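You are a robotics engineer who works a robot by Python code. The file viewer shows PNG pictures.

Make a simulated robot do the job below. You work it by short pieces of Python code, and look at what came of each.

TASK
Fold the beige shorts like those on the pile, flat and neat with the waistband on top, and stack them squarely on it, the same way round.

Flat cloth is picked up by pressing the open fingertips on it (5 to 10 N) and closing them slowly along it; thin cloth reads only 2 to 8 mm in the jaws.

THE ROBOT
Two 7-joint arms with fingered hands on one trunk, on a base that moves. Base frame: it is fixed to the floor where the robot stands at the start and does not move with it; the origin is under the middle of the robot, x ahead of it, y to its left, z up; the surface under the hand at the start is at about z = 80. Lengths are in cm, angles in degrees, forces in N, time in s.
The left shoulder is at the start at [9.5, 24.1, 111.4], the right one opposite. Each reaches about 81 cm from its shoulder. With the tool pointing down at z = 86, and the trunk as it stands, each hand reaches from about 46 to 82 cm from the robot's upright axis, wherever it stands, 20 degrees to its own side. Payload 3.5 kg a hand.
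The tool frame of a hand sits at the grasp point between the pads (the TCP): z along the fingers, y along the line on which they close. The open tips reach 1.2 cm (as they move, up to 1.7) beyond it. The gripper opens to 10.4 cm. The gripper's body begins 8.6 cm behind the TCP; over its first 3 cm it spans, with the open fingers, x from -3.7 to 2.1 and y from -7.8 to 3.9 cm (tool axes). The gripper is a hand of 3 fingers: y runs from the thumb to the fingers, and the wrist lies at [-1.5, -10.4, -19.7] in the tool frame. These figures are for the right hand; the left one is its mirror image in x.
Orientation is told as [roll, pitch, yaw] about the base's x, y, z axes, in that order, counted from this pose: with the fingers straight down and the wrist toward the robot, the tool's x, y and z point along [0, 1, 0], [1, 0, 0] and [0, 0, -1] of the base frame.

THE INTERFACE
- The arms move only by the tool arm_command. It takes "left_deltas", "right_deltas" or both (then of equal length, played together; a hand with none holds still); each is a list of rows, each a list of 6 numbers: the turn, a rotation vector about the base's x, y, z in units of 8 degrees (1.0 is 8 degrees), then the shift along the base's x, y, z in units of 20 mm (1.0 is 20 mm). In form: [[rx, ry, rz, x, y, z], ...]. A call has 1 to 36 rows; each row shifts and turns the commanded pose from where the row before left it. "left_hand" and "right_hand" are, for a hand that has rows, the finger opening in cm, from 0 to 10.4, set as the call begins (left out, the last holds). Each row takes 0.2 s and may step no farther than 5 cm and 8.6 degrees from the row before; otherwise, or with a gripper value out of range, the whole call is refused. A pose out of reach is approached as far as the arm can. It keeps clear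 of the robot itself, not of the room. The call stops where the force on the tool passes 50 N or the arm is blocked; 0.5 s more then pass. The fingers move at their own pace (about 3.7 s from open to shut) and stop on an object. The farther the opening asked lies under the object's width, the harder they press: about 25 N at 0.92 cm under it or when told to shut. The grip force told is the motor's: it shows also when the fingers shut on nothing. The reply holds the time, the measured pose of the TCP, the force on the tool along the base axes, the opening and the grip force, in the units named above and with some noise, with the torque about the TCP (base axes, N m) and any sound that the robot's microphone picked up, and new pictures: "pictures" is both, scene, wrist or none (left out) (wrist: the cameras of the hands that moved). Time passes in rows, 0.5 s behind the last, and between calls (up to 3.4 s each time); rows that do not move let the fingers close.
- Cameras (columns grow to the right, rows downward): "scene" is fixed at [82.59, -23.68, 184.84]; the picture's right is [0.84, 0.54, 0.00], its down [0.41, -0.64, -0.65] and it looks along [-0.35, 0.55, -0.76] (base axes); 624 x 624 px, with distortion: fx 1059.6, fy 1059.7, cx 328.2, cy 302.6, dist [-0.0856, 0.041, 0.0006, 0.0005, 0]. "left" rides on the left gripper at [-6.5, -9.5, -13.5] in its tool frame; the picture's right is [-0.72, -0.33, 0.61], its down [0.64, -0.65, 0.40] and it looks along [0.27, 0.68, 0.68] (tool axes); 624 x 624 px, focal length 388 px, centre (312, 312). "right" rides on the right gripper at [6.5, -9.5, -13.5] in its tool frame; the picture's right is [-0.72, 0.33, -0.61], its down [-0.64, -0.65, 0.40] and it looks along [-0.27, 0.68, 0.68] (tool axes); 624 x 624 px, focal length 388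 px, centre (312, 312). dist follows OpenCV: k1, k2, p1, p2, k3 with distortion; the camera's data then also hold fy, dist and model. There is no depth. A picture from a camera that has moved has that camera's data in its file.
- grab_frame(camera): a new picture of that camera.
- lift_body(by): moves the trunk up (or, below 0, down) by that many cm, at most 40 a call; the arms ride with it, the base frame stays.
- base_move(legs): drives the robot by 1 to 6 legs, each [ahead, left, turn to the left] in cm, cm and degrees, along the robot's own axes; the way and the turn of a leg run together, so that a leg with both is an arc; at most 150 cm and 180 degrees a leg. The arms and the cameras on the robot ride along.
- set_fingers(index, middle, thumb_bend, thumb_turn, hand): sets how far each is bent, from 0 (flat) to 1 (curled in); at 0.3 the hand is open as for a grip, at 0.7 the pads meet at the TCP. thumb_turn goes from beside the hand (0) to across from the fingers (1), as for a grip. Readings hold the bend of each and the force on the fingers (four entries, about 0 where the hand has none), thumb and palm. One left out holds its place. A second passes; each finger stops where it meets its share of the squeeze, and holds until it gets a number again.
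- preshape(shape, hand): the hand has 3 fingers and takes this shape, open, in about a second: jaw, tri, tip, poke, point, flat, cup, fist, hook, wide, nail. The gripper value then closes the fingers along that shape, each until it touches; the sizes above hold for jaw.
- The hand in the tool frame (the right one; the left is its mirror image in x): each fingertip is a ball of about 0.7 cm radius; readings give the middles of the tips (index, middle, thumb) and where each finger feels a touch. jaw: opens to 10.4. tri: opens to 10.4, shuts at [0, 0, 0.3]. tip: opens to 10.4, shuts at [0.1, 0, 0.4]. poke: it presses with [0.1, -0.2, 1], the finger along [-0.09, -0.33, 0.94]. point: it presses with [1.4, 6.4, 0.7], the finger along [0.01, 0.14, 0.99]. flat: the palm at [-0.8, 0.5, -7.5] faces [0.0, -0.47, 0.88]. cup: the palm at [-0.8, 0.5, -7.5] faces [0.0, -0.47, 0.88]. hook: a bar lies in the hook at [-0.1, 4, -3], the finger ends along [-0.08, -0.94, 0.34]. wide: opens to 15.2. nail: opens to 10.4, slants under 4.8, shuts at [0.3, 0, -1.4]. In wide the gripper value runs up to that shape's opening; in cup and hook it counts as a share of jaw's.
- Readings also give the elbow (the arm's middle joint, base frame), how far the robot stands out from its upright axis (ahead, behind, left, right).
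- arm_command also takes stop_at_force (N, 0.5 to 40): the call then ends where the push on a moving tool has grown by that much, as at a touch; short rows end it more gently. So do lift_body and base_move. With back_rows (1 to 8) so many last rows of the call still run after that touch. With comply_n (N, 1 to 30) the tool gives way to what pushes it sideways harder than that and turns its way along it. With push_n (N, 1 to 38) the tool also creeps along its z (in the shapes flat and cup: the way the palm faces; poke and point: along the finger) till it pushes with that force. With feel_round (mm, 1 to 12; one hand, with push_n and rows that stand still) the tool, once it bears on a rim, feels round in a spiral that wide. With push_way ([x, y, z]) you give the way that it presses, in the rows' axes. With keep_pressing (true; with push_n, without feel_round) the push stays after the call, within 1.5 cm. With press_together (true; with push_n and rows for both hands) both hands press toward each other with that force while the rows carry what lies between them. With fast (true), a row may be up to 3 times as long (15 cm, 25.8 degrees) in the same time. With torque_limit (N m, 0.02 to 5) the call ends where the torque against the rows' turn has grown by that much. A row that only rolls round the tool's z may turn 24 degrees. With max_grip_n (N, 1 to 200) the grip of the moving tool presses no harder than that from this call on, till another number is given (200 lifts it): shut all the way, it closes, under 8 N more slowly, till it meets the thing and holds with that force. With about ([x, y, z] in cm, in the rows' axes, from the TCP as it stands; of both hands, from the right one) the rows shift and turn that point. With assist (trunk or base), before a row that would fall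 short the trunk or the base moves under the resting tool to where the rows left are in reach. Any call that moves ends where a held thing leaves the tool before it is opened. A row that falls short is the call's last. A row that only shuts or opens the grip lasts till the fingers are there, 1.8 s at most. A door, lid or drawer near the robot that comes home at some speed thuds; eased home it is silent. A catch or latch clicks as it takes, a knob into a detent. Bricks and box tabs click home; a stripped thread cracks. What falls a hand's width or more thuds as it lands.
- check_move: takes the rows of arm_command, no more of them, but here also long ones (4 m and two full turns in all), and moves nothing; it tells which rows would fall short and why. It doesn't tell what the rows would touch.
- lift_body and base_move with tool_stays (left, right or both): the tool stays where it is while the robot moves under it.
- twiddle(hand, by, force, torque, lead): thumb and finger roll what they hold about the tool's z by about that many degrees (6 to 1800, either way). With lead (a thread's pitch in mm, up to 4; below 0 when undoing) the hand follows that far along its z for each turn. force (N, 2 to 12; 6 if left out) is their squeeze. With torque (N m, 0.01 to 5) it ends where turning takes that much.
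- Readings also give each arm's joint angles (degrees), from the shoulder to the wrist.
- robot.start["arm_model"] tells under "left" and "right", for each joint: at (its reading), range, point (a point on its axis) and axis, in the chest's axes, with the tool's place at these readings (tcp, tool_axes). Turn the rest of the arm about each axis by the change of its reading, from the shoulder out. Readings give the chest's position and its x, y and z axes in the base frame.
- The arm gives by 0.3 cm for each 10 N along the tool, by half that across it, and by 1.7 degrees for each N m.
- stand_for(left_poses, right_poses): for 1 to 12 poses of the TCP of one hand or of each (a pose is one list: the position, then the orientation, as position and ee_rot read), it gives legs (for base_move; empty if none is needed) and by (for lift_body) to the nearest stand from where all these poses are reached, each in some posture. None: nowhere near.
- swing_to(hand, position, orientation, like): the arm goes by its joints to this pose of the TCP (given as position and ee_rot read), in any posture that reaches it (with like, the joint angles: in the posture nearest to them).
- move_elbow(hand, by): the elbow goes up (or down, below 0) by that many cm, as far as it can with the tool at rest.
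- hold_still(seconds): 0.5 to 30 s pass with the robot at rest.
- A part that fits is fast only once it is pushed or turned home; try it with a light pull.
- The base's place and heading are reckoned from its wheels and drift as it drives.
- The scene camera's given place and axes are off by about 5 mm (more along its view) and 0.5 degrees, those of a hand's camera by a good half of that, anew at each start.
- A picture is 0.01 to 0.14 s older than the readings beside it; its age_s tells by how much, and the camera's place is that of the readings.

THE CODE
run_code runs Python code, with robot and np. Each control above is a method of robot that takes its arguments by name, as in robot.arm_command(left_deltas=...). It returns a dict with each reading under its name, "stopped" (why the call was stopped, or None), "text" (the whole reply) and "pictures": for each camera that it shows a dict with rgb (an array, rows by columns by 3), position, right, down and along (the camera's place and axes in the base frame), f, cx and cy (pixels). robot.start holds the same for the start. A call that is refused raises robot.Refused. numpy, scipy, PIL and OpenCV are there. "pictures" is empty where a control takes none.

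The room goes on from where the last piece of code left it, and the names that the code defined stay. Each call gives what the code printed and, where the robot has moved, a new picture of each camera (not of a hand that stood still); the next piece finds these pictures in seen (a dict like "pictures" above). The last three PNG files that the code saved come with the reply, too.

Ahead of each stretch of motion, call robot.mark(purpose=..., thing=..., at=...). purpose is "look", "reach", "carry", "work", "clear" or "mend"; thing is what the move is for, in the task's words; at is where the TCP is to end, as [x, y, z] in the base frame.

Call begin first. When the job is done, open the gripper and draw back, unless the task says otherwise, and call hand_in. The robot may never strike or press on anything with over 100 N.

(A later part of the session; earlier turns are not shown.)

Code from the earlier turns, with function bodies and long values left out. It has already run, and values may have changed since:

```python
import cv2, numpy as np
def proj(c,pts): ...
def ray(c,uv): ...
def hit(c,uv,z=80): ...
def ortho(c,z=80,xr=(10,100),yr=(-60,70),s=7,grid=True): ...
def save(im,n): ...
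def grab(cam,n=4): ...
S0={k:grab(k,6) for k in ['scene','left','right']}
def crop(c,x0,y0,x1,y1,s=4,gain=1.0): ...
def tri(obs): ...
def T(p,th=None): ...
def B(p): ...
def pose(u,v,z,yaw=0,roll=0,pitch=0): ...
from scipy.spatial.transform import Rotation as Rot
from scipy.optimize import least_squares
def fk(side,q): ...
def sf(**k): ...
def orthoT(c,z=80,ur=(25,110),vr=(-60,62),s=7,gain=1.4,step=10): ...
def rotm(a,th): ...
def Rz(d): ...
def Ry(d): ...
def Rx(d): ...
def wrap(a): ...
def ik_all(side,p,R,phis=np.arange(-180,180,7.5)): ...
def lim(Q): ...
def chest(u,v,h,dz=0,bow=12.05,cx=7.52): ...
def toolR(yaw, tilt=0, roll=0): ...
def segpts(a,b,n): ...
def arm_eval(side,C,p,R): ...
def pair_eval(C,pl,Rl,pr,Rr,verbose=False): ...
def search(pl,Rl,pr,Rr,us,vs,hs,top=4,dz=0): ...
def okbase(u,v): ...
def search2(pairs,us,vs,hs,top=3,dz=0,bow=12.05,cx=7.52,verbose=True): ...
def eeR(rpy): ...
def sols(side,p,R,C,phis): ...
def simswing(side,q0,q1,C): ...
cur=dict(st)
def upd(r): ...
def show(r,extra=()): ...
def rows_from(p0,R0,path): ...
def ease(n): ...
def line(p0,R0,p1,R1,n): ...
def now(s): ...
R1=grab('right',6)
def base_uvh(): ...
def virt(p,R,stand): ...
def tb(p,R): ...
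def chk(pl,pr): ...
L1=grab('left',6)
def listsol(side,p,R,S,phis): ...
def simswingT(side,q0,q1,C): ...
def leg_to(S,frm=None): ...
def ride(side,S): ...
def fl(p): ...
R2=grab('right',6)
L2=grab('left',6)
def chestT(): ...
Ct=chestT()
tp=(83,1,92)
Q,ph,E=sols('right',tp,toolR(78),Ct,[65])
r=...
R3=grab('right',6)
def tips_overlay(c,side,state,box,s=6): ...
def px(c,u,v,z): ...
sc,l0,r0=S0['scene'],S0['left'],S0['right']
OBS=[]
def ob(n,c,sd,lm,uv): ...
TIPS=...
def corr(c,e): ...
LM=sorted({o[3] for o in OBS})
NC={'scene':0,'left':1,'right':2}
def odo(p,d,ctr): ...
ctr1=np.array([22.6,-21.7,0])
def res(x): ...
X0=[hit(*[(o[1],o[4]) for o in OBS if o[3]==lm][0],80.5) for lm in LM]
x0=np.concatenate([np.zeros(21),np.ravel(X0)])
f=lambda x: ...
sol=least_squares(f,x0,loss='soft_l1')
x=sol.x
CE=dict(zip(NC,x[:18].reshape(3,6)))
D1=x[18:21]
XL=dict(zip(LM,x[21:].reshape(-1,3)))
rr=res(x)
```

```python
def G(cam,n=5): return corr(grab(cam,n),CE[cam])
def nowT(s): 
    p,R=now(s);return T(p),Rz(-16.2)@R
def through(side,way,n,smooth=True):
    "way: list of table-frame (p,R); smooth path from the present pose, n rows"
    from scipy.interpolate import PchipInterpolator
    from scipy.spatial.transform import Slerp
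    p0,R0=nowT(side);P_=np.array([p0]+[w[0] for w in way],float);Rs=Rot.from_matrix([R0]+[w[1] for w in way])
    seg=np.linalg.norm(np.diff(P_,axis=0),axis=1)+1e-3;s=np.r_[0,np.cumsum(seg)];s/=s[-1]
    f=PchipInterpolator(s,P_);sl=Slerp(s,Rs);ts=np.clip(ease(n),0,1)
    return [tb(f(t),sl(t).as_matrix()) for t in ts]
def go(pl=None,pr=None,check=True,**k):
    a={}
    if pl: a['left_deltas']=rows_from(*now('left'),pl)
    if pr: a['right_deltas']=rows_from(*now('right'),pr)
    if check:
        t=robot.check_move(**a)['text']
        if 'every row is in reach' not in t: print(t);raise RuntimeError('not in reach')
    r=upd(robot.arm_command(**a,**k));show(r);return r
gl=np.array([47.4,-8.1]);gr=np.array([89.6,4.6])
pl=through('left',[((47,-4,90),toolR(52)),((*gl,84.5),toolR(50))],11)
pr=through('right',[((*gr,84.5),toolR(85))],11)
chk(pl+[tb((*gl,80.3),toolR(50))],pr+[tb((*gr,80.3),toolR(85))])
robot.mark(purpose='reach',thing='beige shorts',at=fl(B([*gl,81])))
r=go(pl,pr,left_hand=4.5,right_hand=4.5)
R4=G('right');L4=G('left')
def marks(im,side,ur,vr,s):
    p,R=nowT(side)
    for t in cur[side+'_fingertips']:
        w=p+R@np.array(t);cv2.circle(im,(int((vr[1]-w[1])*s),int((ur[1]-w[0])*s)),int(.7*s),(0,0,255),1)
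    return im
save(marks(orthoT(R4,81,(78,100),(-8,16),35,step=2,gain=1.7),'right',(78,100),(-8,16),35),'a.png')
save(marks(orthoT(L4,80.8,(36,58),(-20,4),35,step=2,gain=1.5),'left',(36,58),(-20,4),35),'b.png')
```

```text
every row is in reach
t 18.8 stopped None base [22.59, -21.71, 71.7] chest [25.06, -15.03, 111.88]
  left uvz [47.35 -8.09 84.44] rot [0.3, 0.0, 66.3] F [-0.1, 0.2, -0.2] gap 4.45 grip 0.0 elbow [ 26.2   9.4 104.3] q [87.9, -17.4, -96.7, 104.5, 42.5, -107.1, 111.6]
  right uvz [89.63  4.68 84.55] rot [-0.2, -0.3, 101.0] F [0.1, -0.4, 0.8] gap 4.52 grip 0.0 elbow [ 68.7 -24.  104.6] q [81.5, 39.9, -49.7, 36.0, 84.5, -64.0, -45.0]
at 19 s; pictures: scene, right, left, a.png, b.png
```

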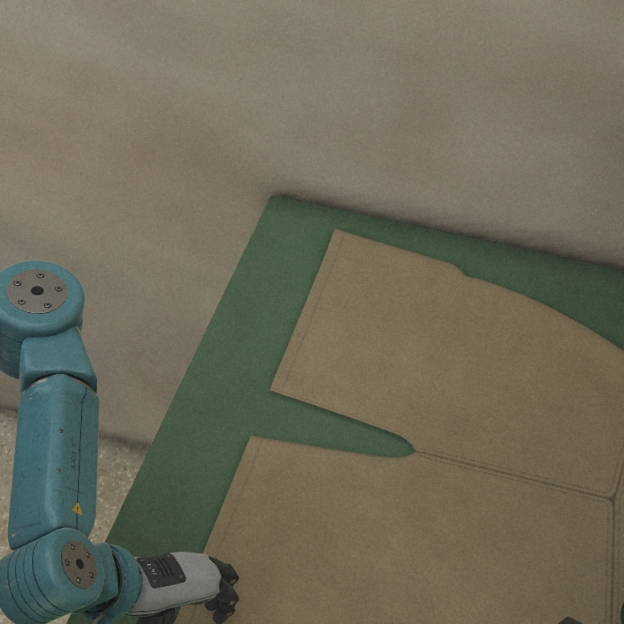

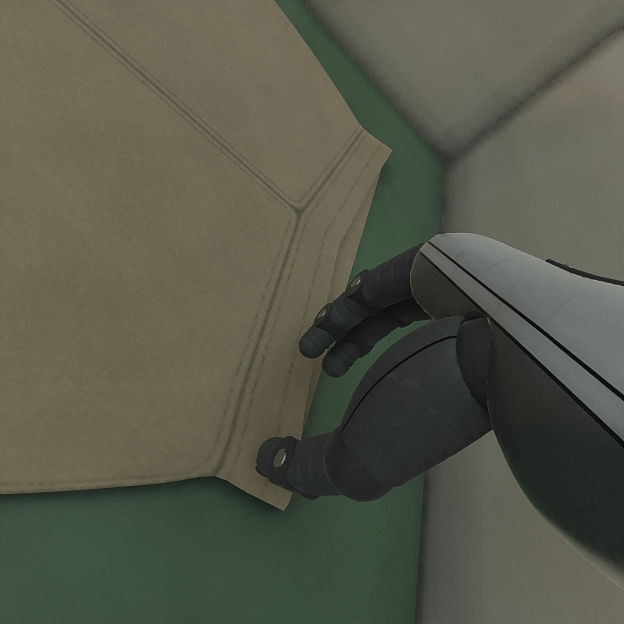

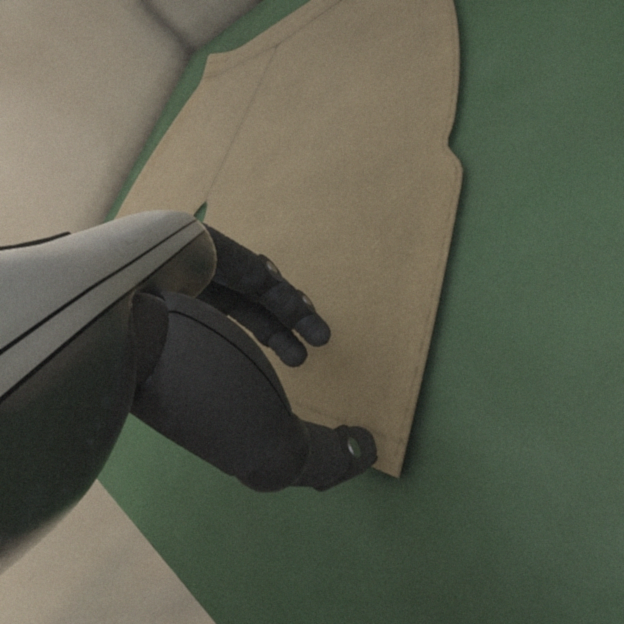

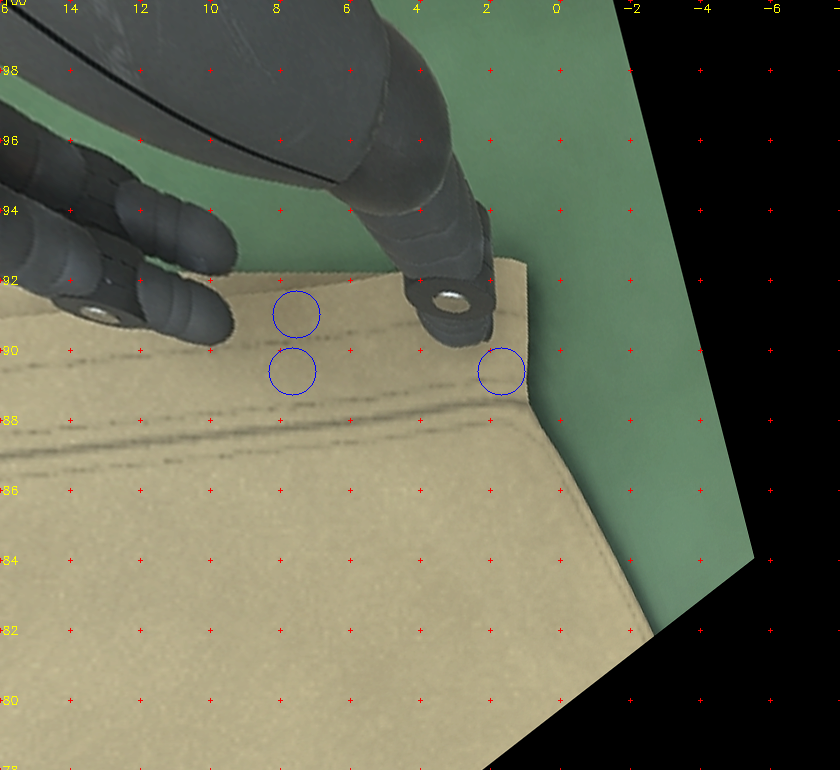

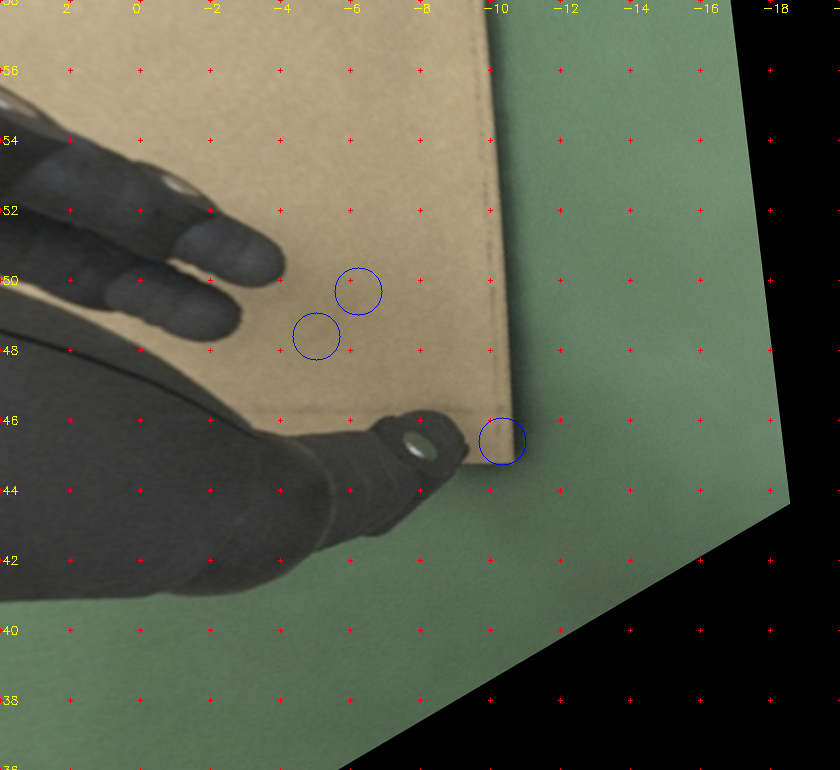

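```python
gl=np.array([47.4,-8.1]);gr=np.array([89.2,3.9])
def still(n): return [[0.]*6 for _ in range(n)]
pl=through('left',[((*gl,82.6),toolR(50))],4);pr=through('right',[((*gr,82.6),toolR(85))],4)
robot.mark(purpose='reach',thing='beige shorts',at=fl(B([*gl,81])))
r=upd(robot.arm_command(left_deltas=rows_from(*now('left'),pl)+still(9),right_deltas=rows_from(*now('right'),pr)+still(9),push_n=7));show(r)
print(r['text'])
```

```text
t 21.9 stopped None base [22.6, -21.7, 71.7] chest [25.0, -15.09, 111.89]
  left uvz [47.49 -8.09 81.35] rot [-0.3, -0.2, 66.3] F [-0.2, 1.2, 7.4] gap 4.37 grip 0.1 elbow [ 25.8   9.2 102.7] q [84.8, -17.0, -100.8, 102.6, 38.8, -103.8, 112.5]
  right uvz [89.23  3.97 81.43] rot [-0.1, -0.1, 101.4] F [0.9, -1.1, 7.6] gap 4.33 grip 0.2 elbow [ 68.5 -24.5 103.1] q [77.6, 39.8, -48.5, 35.8, 85.3, -61.6, -47.4]
time: 21.9
left_position: [47.86, 5.48, 81.35]
left_ee_rot: [-0.3, -0.2, 66.3]
left_force: [-0.2, 1.2, 7.4]
left_mean force: [-0.17, 0.54, 5.92]
left_wrist_torque: [0.16, -0.01, -0.02]
left_finger_gap: 4.37
left_grip_force: 0.1
left_shape: jaw
left_bend: [0.53, 0.53, 0.55, 1.0]
left_finger forces: [0.0, 0.1, 0.1, 0.1, 0.0, 0.0]
left_fingertips: [[-0.6, 2.91, 0.37], [1.16, 3.01, 0.42], [0.02, -2.96, 0.48]]
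left_joint angles: [84.8, -17.0, -100.8, 102.6, 38.8, -103.8, 112.5]
left_elbow: [22.2, 16.0, 102.7]
right_position: [84.58, 28.71, 81.43]
right_ee_rot: [-0.1, -0.1, 101.4]
right_force: [0.9, -1.1, 7.6]
right_mean force: [0.57, -0.37, 5.03]
right_wrist_torque: [0.16, -0.01, 0.0]
right_finger_gap: 4.33
right_grip_force: 0.2
right_shape: jaw
right_bend: [0.53, 0.53, 0.53, 1.0]
right_finger forces: [0.1, 0.1, 0.0, 0.1, 0.0, 0.0]
right_fingertips: [[0.51, 2.93, 0.41], [-1.06, 2.9, 0.43], [-0.03, -3.02, 0.25]]
right_joint angles: [77.6, 39.8, -48.5, 35.8, 85.3, -61.6, -47.4]
right_elbow: [72.6, -4.4, 103.1]
left joints allow a turn about the tool's z of: [90.0, -20.0]
right joints allow a turn about the tool's z of: [120.0, 0.0]
trunk travel left (down, up): [-21.2, 54.2]
robot x, y, heading: [22.6, -21.7, 71.7]
stands out: [74.0, 24.0, 31.0, 55.0]
chest position: [25.0, -15.09, 111.89]
chest axes: [[0.3087, 0.9284, -0.2069], [-0.9489, 0.3155, -0.0004], [0.0649, 0.1965, 0.9784]]
at 22 s; pictures: scene, right, left
```

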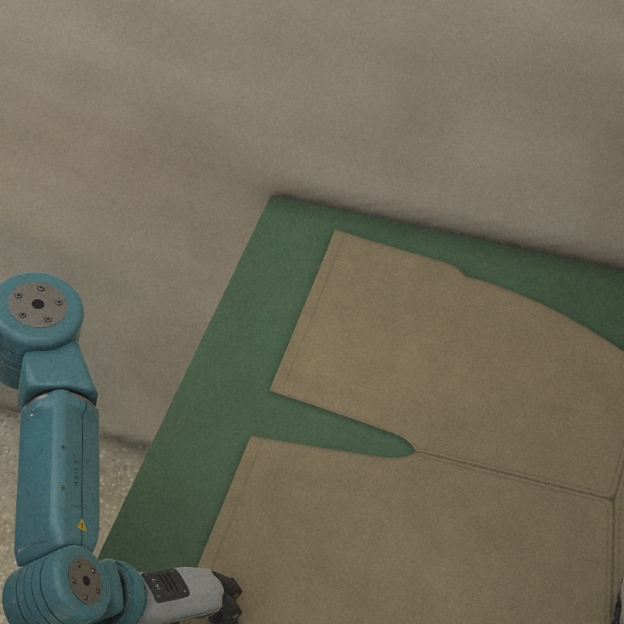

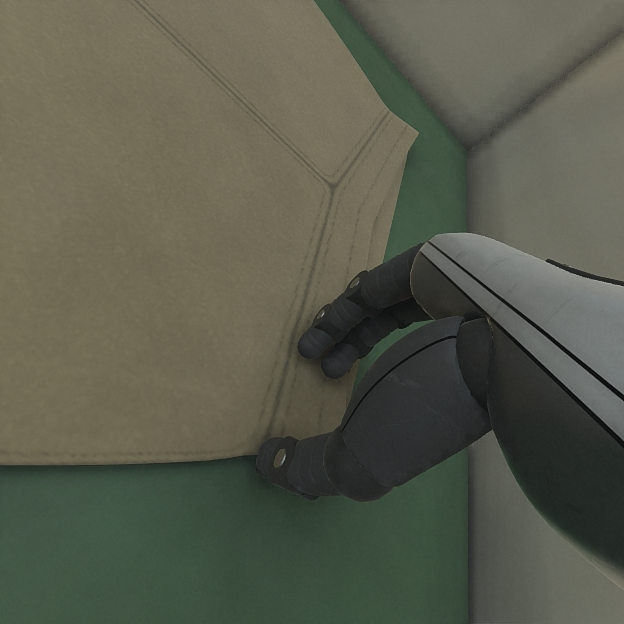

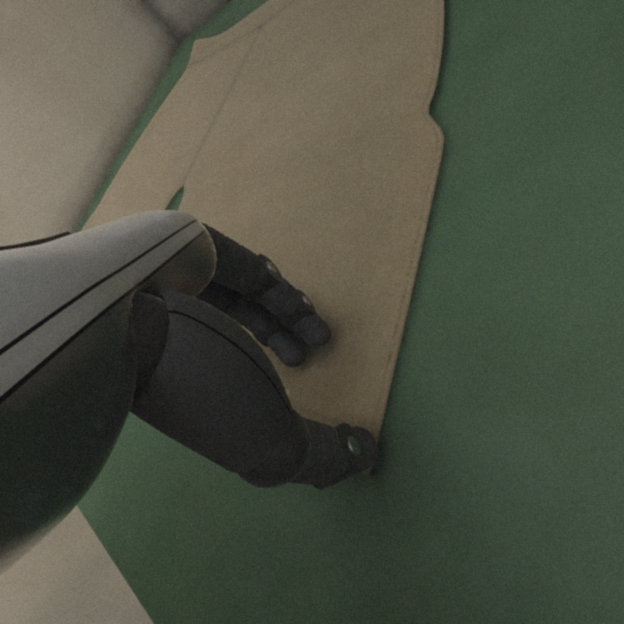

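```python
robot.mark(purpose='work',thing='beige shorts',at=fl(cur['left_position']))
r=upd(robot.arm_command(left_deltas=still(11),right_deltas=still(11),left_hand=0,right_hand=0,push_n=7));show(r)
for s in ['left','right']: print(r[s+'_fingertips'],r[s+'_finger forces'],r[s+'_bend'])
R5=G('right');L5=G('left')
save(crop(R5,180,280,420,520,4,1.9),'a.png');save(crop(L5,220,270,460,510,4,1.8),'b.png')
```

```text
t 27.0 stopped None base [22.6, -21.7, 71.7] chest [24.99, -15.08, 111.89]
  left uvz [47.5  -8.05 81.27] rot [-0.4, -0.2, 66.3] F [1.9, 2.1, 6.6] gap 0.68 grip 25.3 elbow [ 25.7   9.2 102.6] q [84.7, -16.9, -100.8, 102.6, 38.5, -103.7, 112.5]
  right uvz [89.12  3.99 81.54] rot [0.1, 0.3, 101.5] F [-1.8, -1.0, 6.9] gap 0.0 grip 24.6 elbow [ 68.4 -24.4 103.2] q [78.0, 39.6, -48.6, 35.6, 85.1, -62.1, -47.1]
[[-0.52, 1.61, 0.29], [1.03, 1.33, 0.26], [-0.1, -0.09, 0.21]] [0.0, 0.0, 0.0, 0.1, 0.1, 0.2] [0.64, 0.66, 0.7, 1.0]
[[0.51, 0.23, 0.39], [-0.92, 0.36, 0.37], [0.05, -1.16, 0.39]] [0.0, 0.0, 0.1, 0.0, 0.1, 0.0] [0.69, 0.71, 0.7, 1.0]
at 27 s; pictures: scene, right, left, a.png, b.png
```

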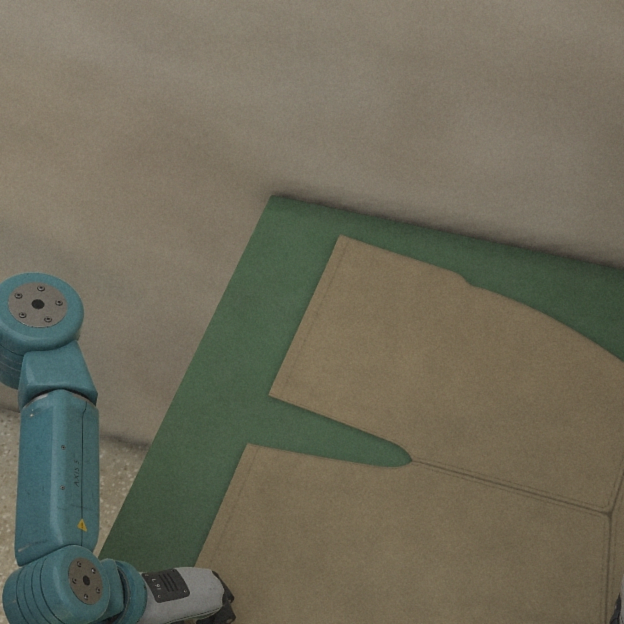

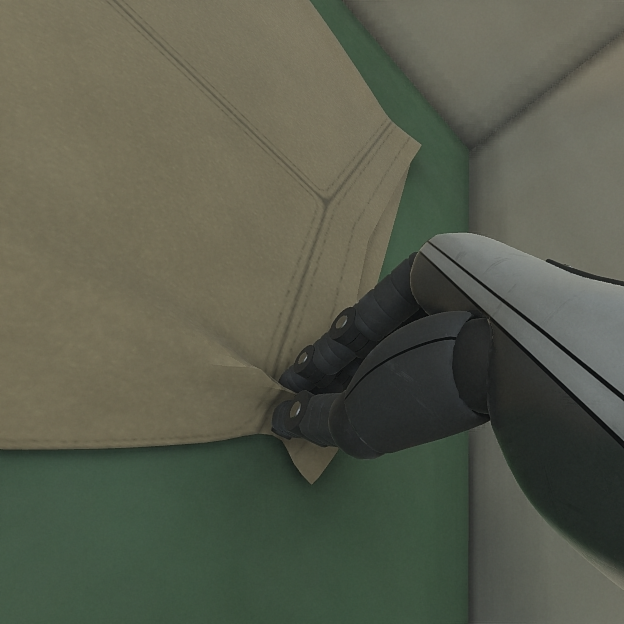

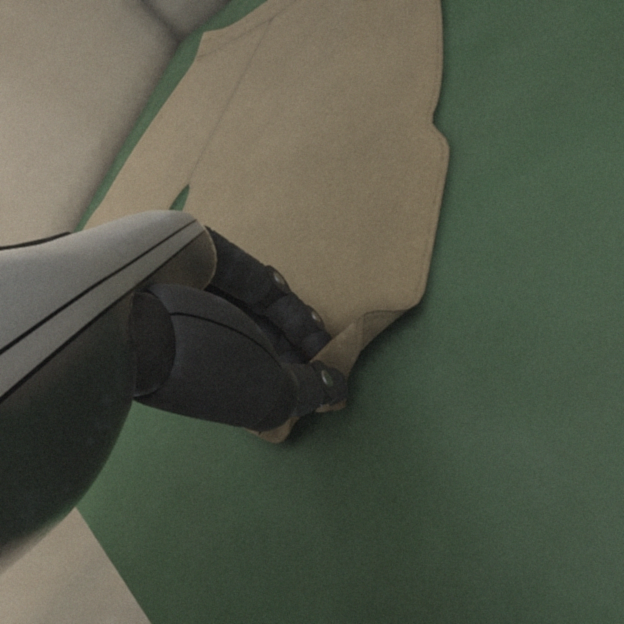

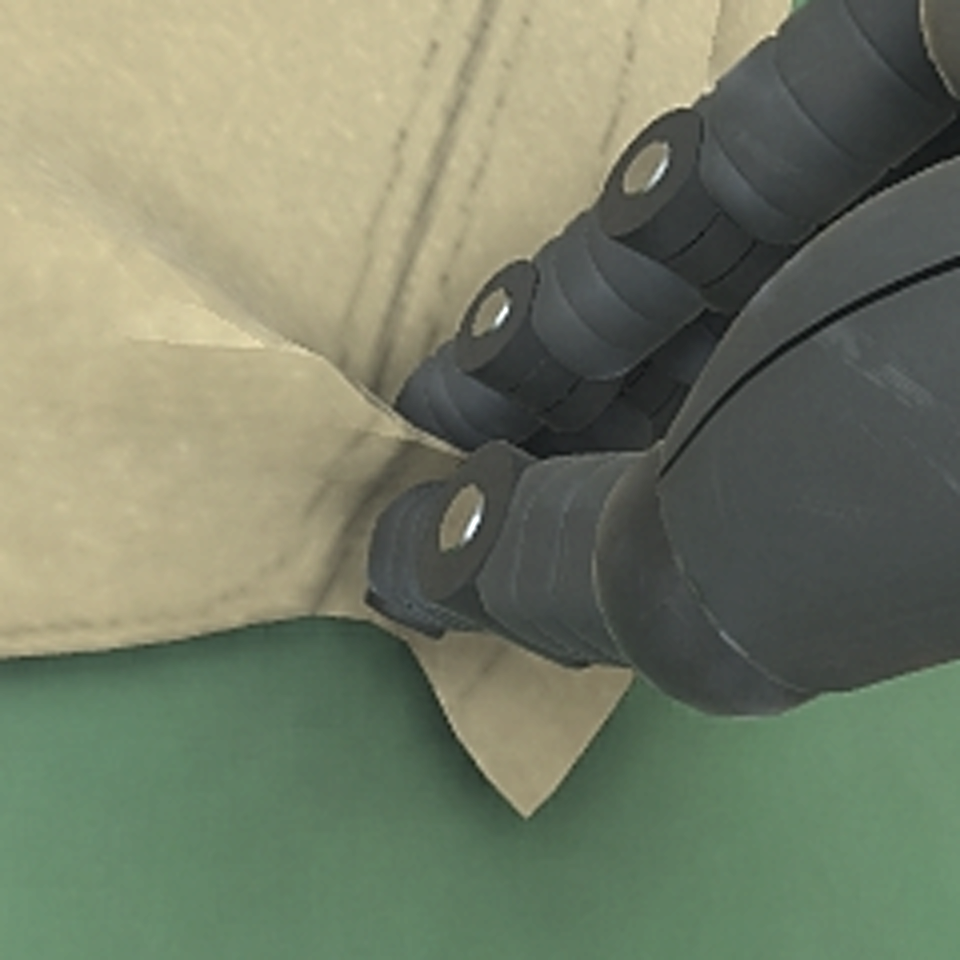

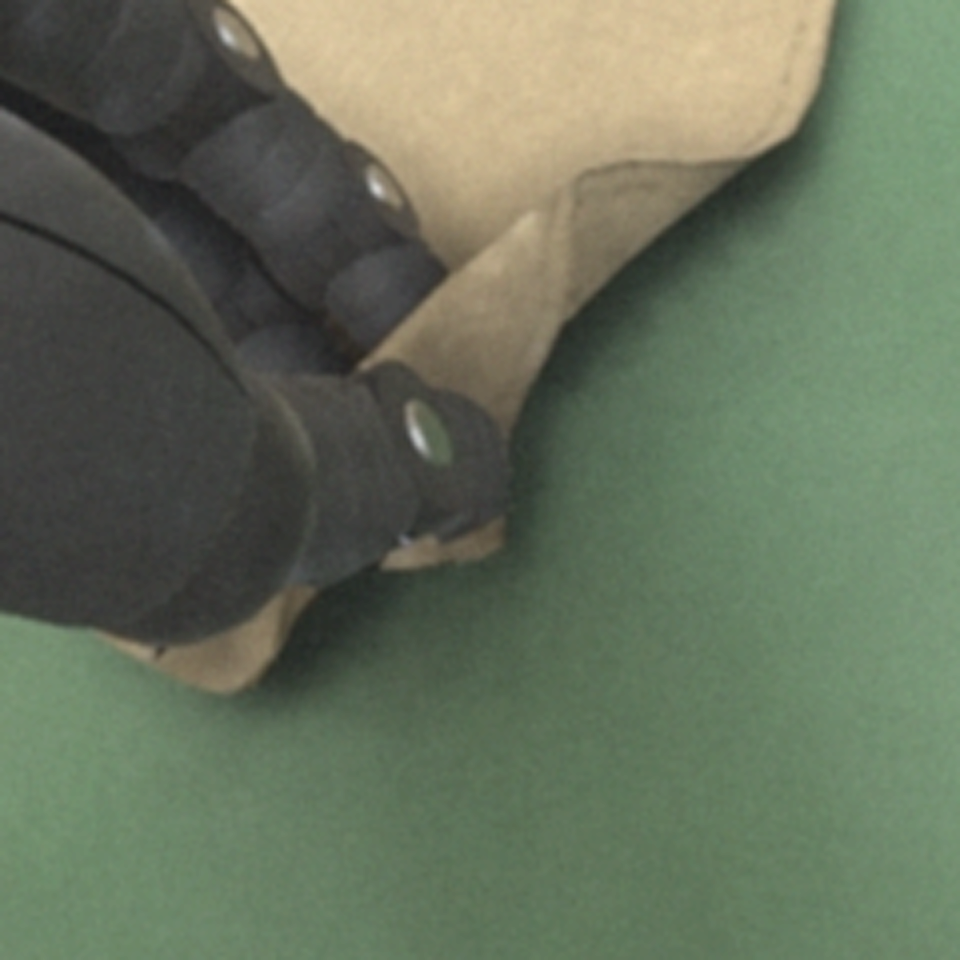

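```python
def Ts(c,uv,z=80.3): return T(hit(c,uv,z))
SC=G('scene',4);sc0=corr(S0['scene'],CE['scene'])
for n,a,b in [('crotch',(415,452),(411,461)),('junc',(613,498),(610,514)),('Lout',(335,229),(340,235)),('Lin',(271,390),(269,395))]: print(n,Ts(sc0,a).round(1),Ts(SC,b).round(1))
print('junc right cam',Ts(R5,(326,201)).round(1),Ts(R4,(299,211)).round(1))
pl=through('left',[((47.9,-5.6,88),toolR(52)),((48.3,-2.6,94),toolR(55)),((48.8,1.5,99),toolR(58)),((49.3,5.8,102),toolR(60))],14)
pr=through('right',[((89,4.6,84.5),toolR(83)),((88.6,5.8,87),toolR(80))],14)
robot.mark(purpose='work',thing='beige shorts',at=fl(pl[-1][0]))
r=go(pl,pr)
```

```text
crotch [63.2 21.5 80.3] [63.1 20.2 80.3]
junc [86.  21.9 80.3] [86.  19.7 80.3]
Lout [44.2 53.4 80.3] [45.1 52.5 80.3]
Lin [44.5 25.1 80.3] [44.5 24.3 80.3]
junc right cam [86.5 19.2 80.3] [86.6 21.3 80.3]
t 30.4 stopped None base [22.6, -21.71, 71.7] chest [25.09, -14.98, 111.77]
  left uvz [ 49.26   5.76 101.62] rot [-0.1, 0.3, 75.9] F [0.7, -0.2, -1.2] gap 0.65 grip 25.2 elbow [ 20.7  14.9 121.1] q [120.9, -2.4, -88.3, 96.7, 72.9, -96.8, 101.6]
  right uvz [88.7   5.73 86.6 ] rot [-0.2, 0.0, 96.1] F [-0.2, 0.0, 0.6] gap 0.0 grip 25.4 elbow [ 69.1 -25.2 104.6] q [81.4, 42.3, -50.7, 45.8, 79.8, -63.8, -31.3]
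at 31 s; pictures: scene, right, left
```

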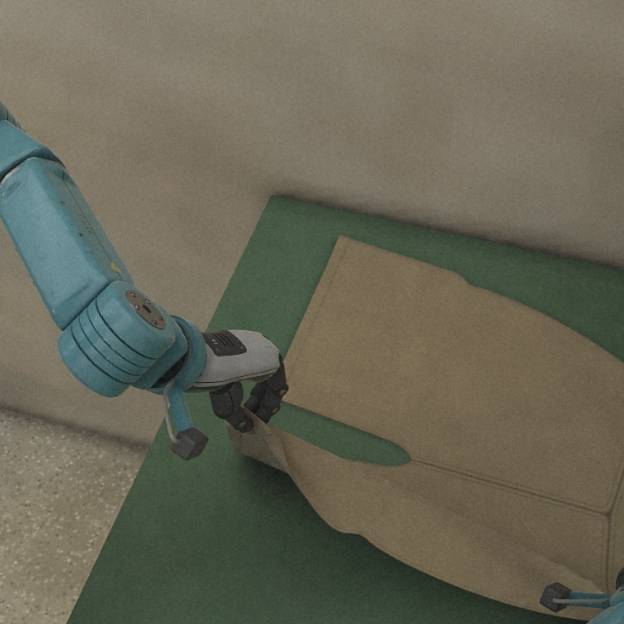

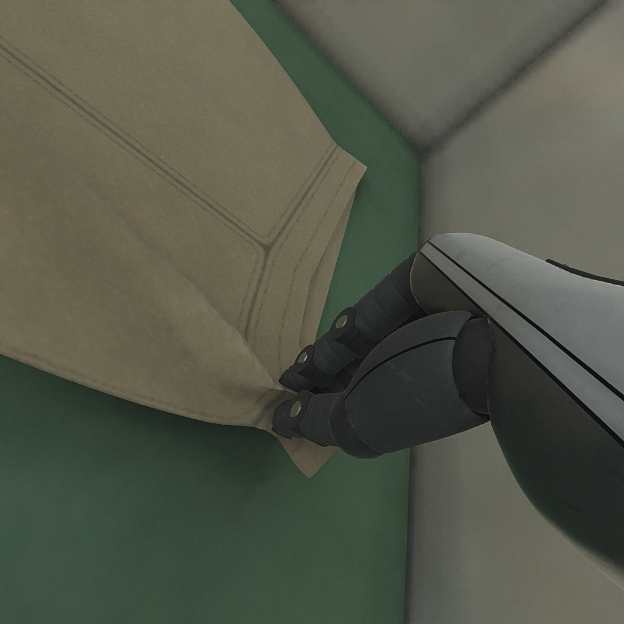

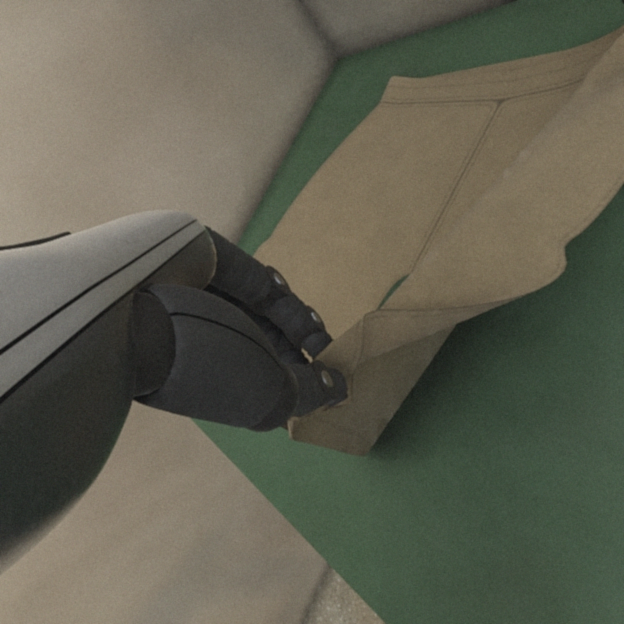

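```python
u,v,h=base_uvh();S2=(u+0.3,v+26.5,h);leg=leg_to(S2);print(leg,ride('left',S2),ride('right',S2))
# test the rest of the fold from that stand first
chk([virt(p,toolR(y),S2) for p,y in [((49,38,99.5),68),((48.6,44,92),78),((48.4,48.5,83),85)]],[virt(p,toolR(y),S2) for p,y in [((88.7,33,86),80),((89,34,84.5),80),((89,36,83),80)]])
robot.mark(purpose='work',thing='beige shorts',at=fl(B(ride('left',S2))))
r=upd(robot.base_move(legs=[leg]));show(r);print(base_uvh(),r['stands out'])
```

```text
[22.009265869560863, 14.762527421921465, 0.0] [ 49.56436996  32.26456871 101.62      ] [89.00082721 32.23080735 86.6       ]
every row is in reach
t 33.1 stopped None base [15.98, 3.38, 71.6] chest [18.25, 10.79, 111.77]
  left uvz [ 49.95  32.36 101.57] rot [-0.1, 0.3, 75.8] F [0.7, 0.2, -1.3] gap 0.65 grip 25.0 elbow [ 21.4  41.6 121.1] q [120.8, -2.4, -88.3, 96.7, 72.9, -96.9, 101.7]
  right uvz [89.36 32.2  86.62] rot [-0.2, 0.1, 96.0] F [0.0, -0.4, 0.0] gap 0.0 grip 25.1 elbow [ 69.8   1.3 104.6] q [81.3, 42.4, -50.7, 46.0, 79.8, -63.8, -31.2]
(np.float64(16.288483035530145), np.float64(-1.2124852169188163), 55.39999999999999) [74.0, 24.0, 30.0, 52.0]
at 34 s; pictures: scene, right, left
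```

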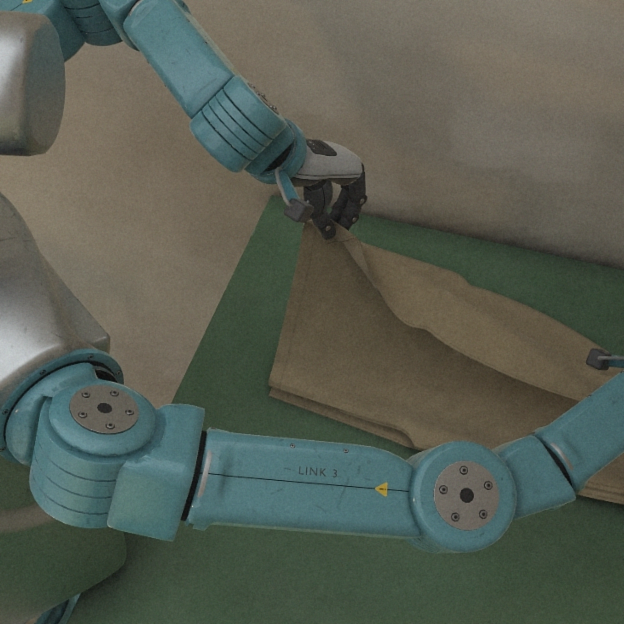

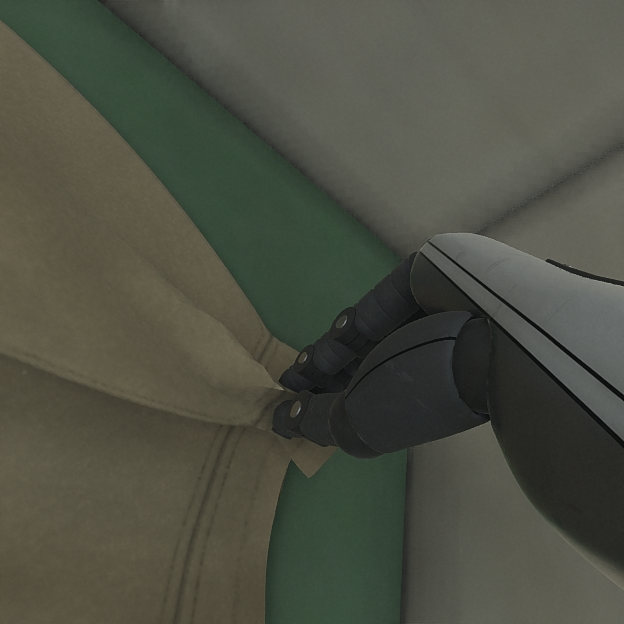

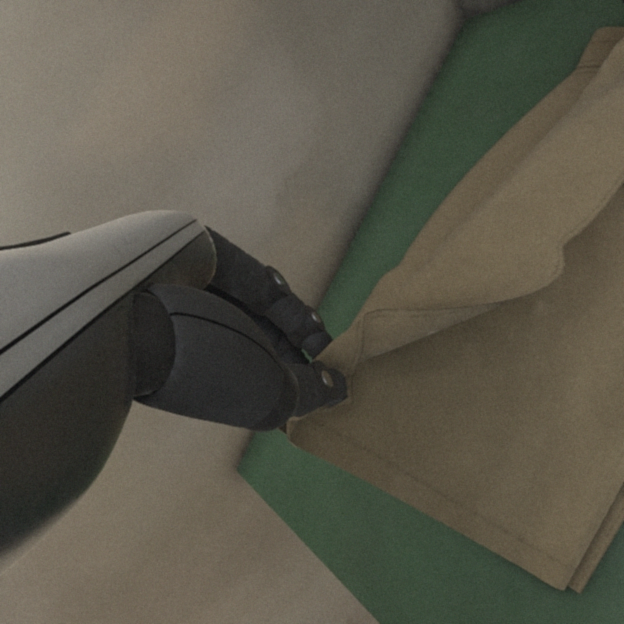

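```python
SC=G('scene',5);R6=G('right');L6=G('left')
print('table corner left cam',Ts(L6,(237,468),79.6).round(1),'ref',T(XL['tNL']).round(1))
save(orthoT(SC,80.6,(30,100),(5,60),13,step=5,gain=1.9),'a.png')
save(orthoT(L6,80.6,(30,100),(5,60),13,step=5,gain=1.8),'b.png')
save(orthoT(R6,81.2,(65,105),(10,60),20,step=5,gain=2.2),'c.png')
```

```text
table corner left cam [34.6 57.7 79.6] ref [33.2 57.9 79.6]
at 34 s; pictures: a.png, b.png, c.png
```

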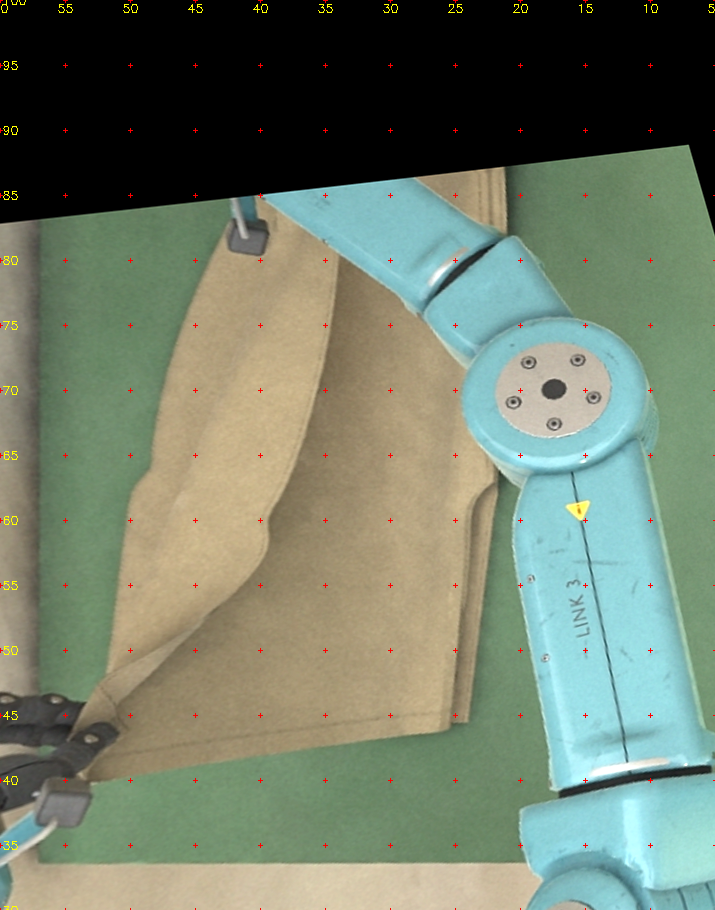

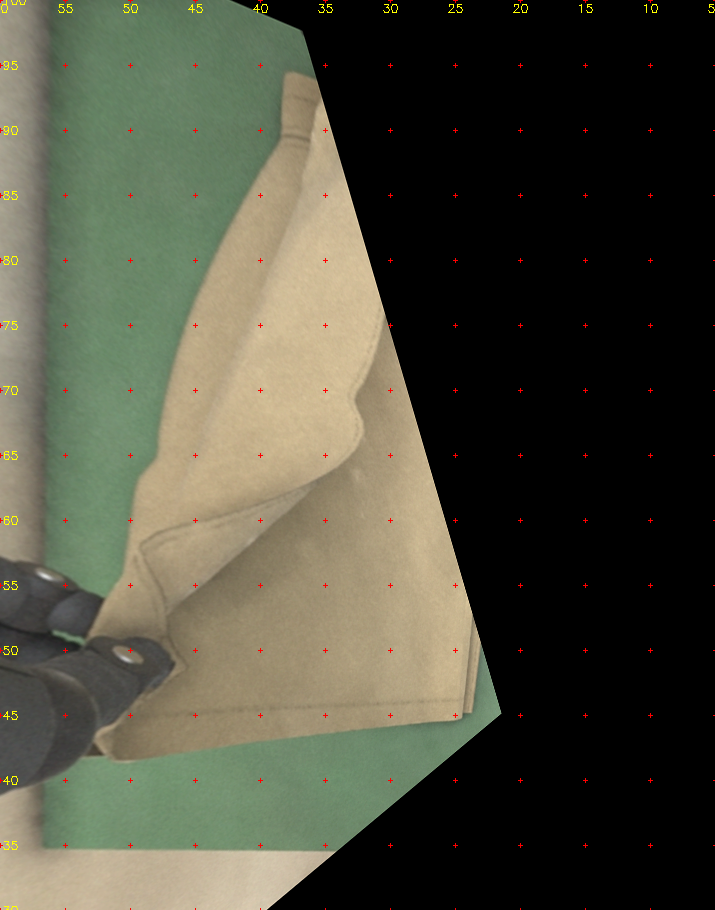

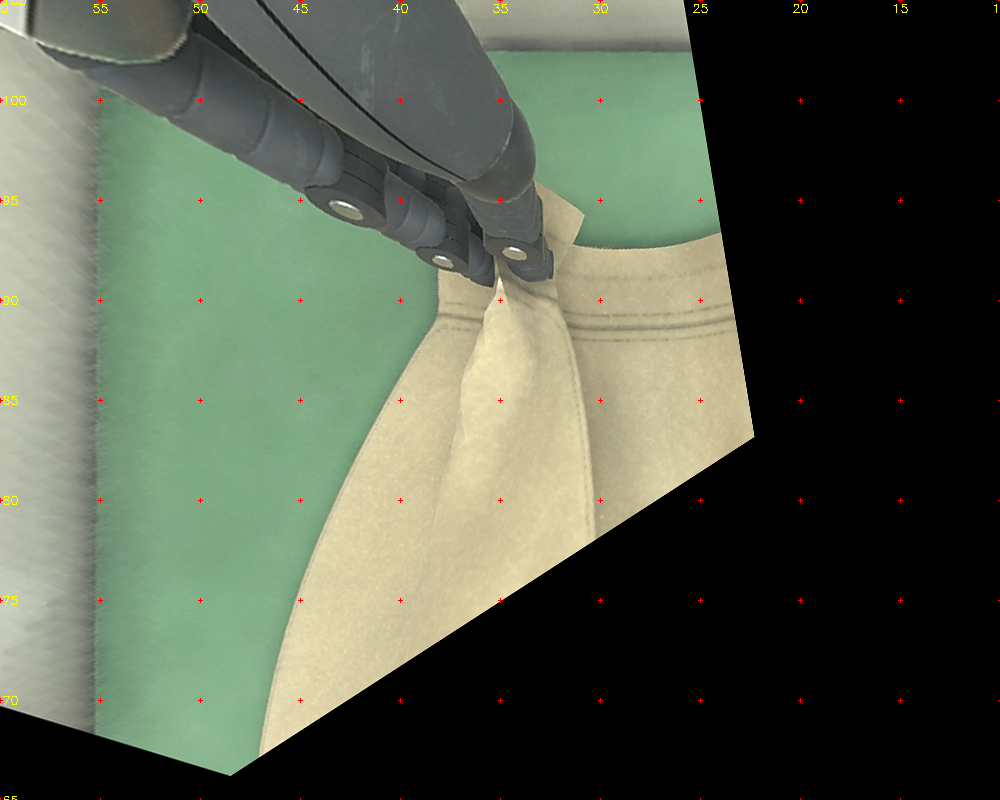

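```python
pl=through('left',[((50,39.3,96.8),toolR(70)),((49.7,44.2,89.5),toolR(80)),((49.6,46.2,84.2),toolR(85))],14)
pr=through('right',[((89.9,32.9,83.8),toolR(85))],14)
robot.mark(purpose='work',thing='beige shorts',at=fl(pl[-1][0]))
r=go(pl,pr)
SC=G('scene',5);R6=G('right');L6=G('left')
save(orthoT(SC,81,(30,100),(5,60),13,step=5,gain=1.9),'a.png')
```

```text
t 36.8 stopped None base [15.97, 3.43, 71.6] chest [18.24, 10.79, 111.8]
  left uvz [49.64 46.2  84.19] rot [0.1, 0.3, 101.2] F [2.3, -0.5, -0.5] gap 0.65 grip 24.6 elbow [ 21.3  43.8 110.9] q [102.5, 0.1, -105.2, 78.7, 58.8, -88.5, 112.9]
  right uvz [89.81 33.03 83.86] rot [0.2, -0.2, 101.3] F [-2.7, 0.5, 0.7] gap 0.0 grip 25.6 elbow [ 68.5   5.2 105. ] q [83.7, 34.8, -48.7, 28.1, 83.2, -63.7, -48.3]
at 37 s; pictures: scene, right, left, a.png
```

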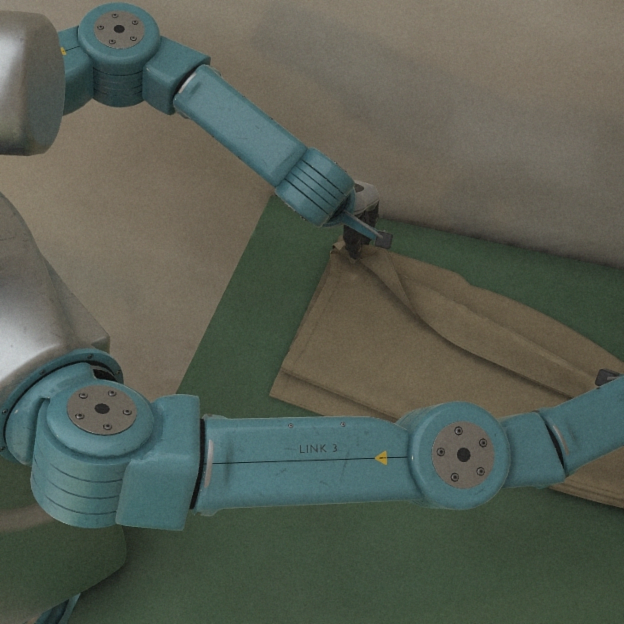

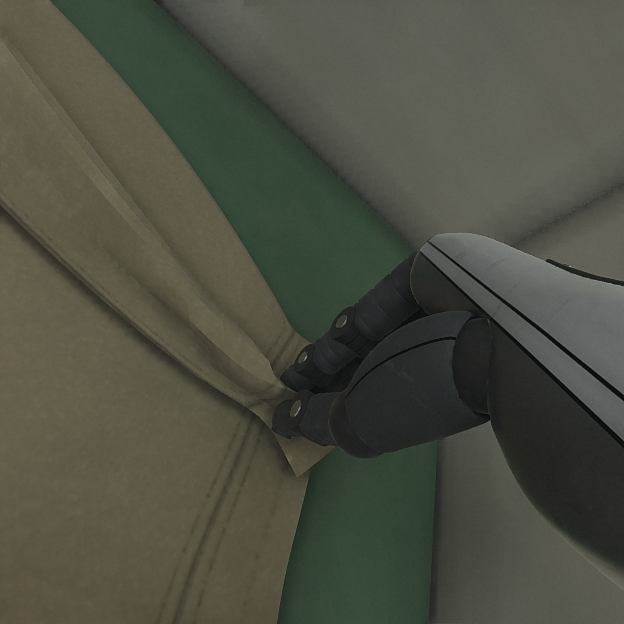

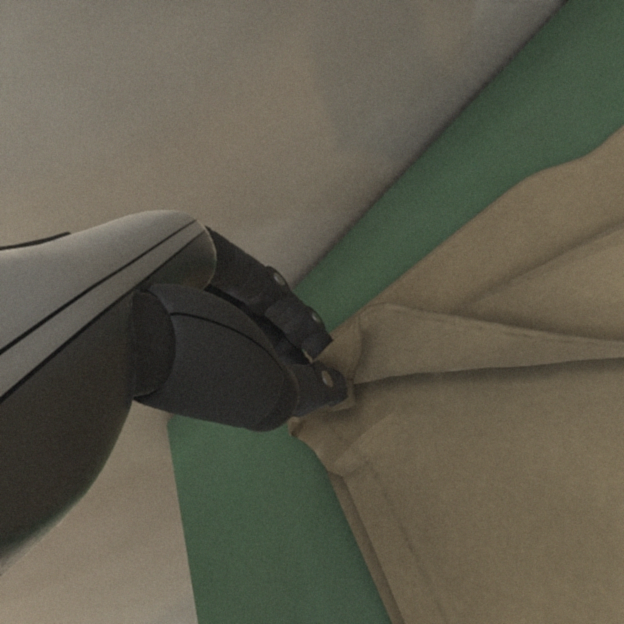

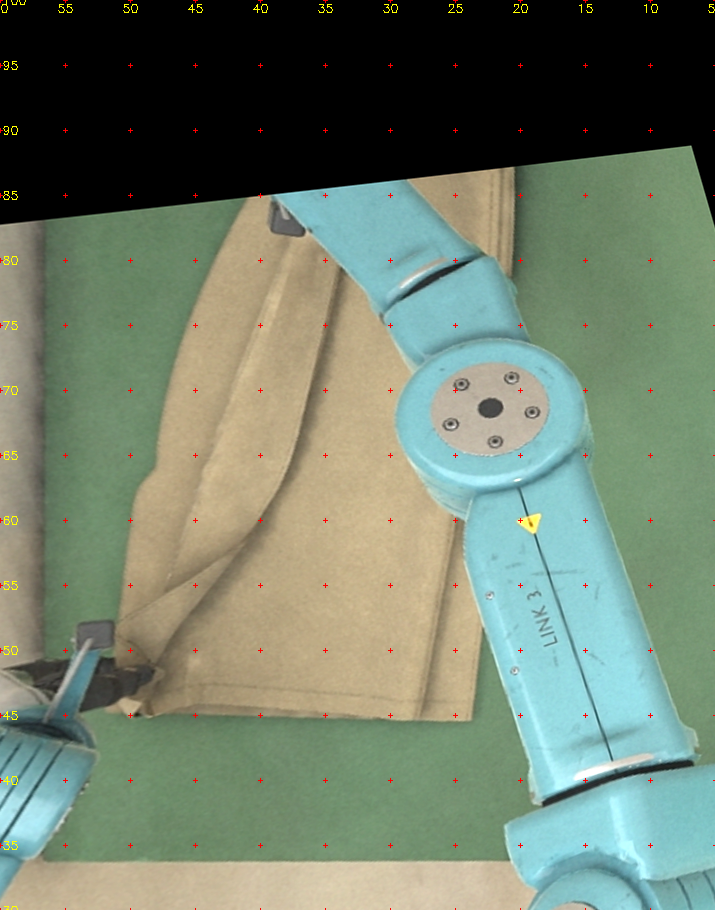

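```python
pl=through('left',[((50.3,36,94.5),toolR(75)),((50.3,24.5,104),toolR(62))],12)
pr=through('right',[((89.3,29,87.6),toolR(85)),((89,24.3,91.3),toolR(85))],12)
for a,b in zip(pl,pr): print(np.linalg.norm(a[0]-b[0]).round(1),end=' ')
robot.mark(purpose='mend',thing='beige shorts',at=fl(pl[-1][0]))
r=go(pl,pr)
SC=G('scene',5);L6=G('left')
save(orthoT(SC,80.6,(30,100),(5,60),13,step=5,gain=1.9),'a.png')
save(orthoT(L6,80.6,(30,100),(5,60),13,step=5,gain=1.8),'b.png')
```

```text
41.9 41.5 41.1 40.7 40.4 40.2 40.2 40.2 40.3 40.4 40.6 40.7 t 39.6 stopped None base [15.97, 3.43, 71.6] chest [18.26, 10.85, 111.69]
  left uvz [ 50.31  24.48 104.05] rot [-0.1, -0.4, 78.4] F [0.2, 0.4, -1.1] gap 0.61 grip 24.7 elbow [ 24.   35.2 126. ] q [133.0, -13.5, -89.3, 92.9, 85.1, -96.5, 111.9]
  right uvz [89.1  24.19 91.28] rot [-0.2, 0.4, 101.2] F [0.1, 0.0, 0.3] gap 0.0 grip 25.0 elbow [ 71.2  -6.5 105.5] q [77.0, 57.3, -45.3, 63.4, 86.3, -72.5, -32.4]
at 41 s; pictures: scene, right, left, a.png, b.png
```

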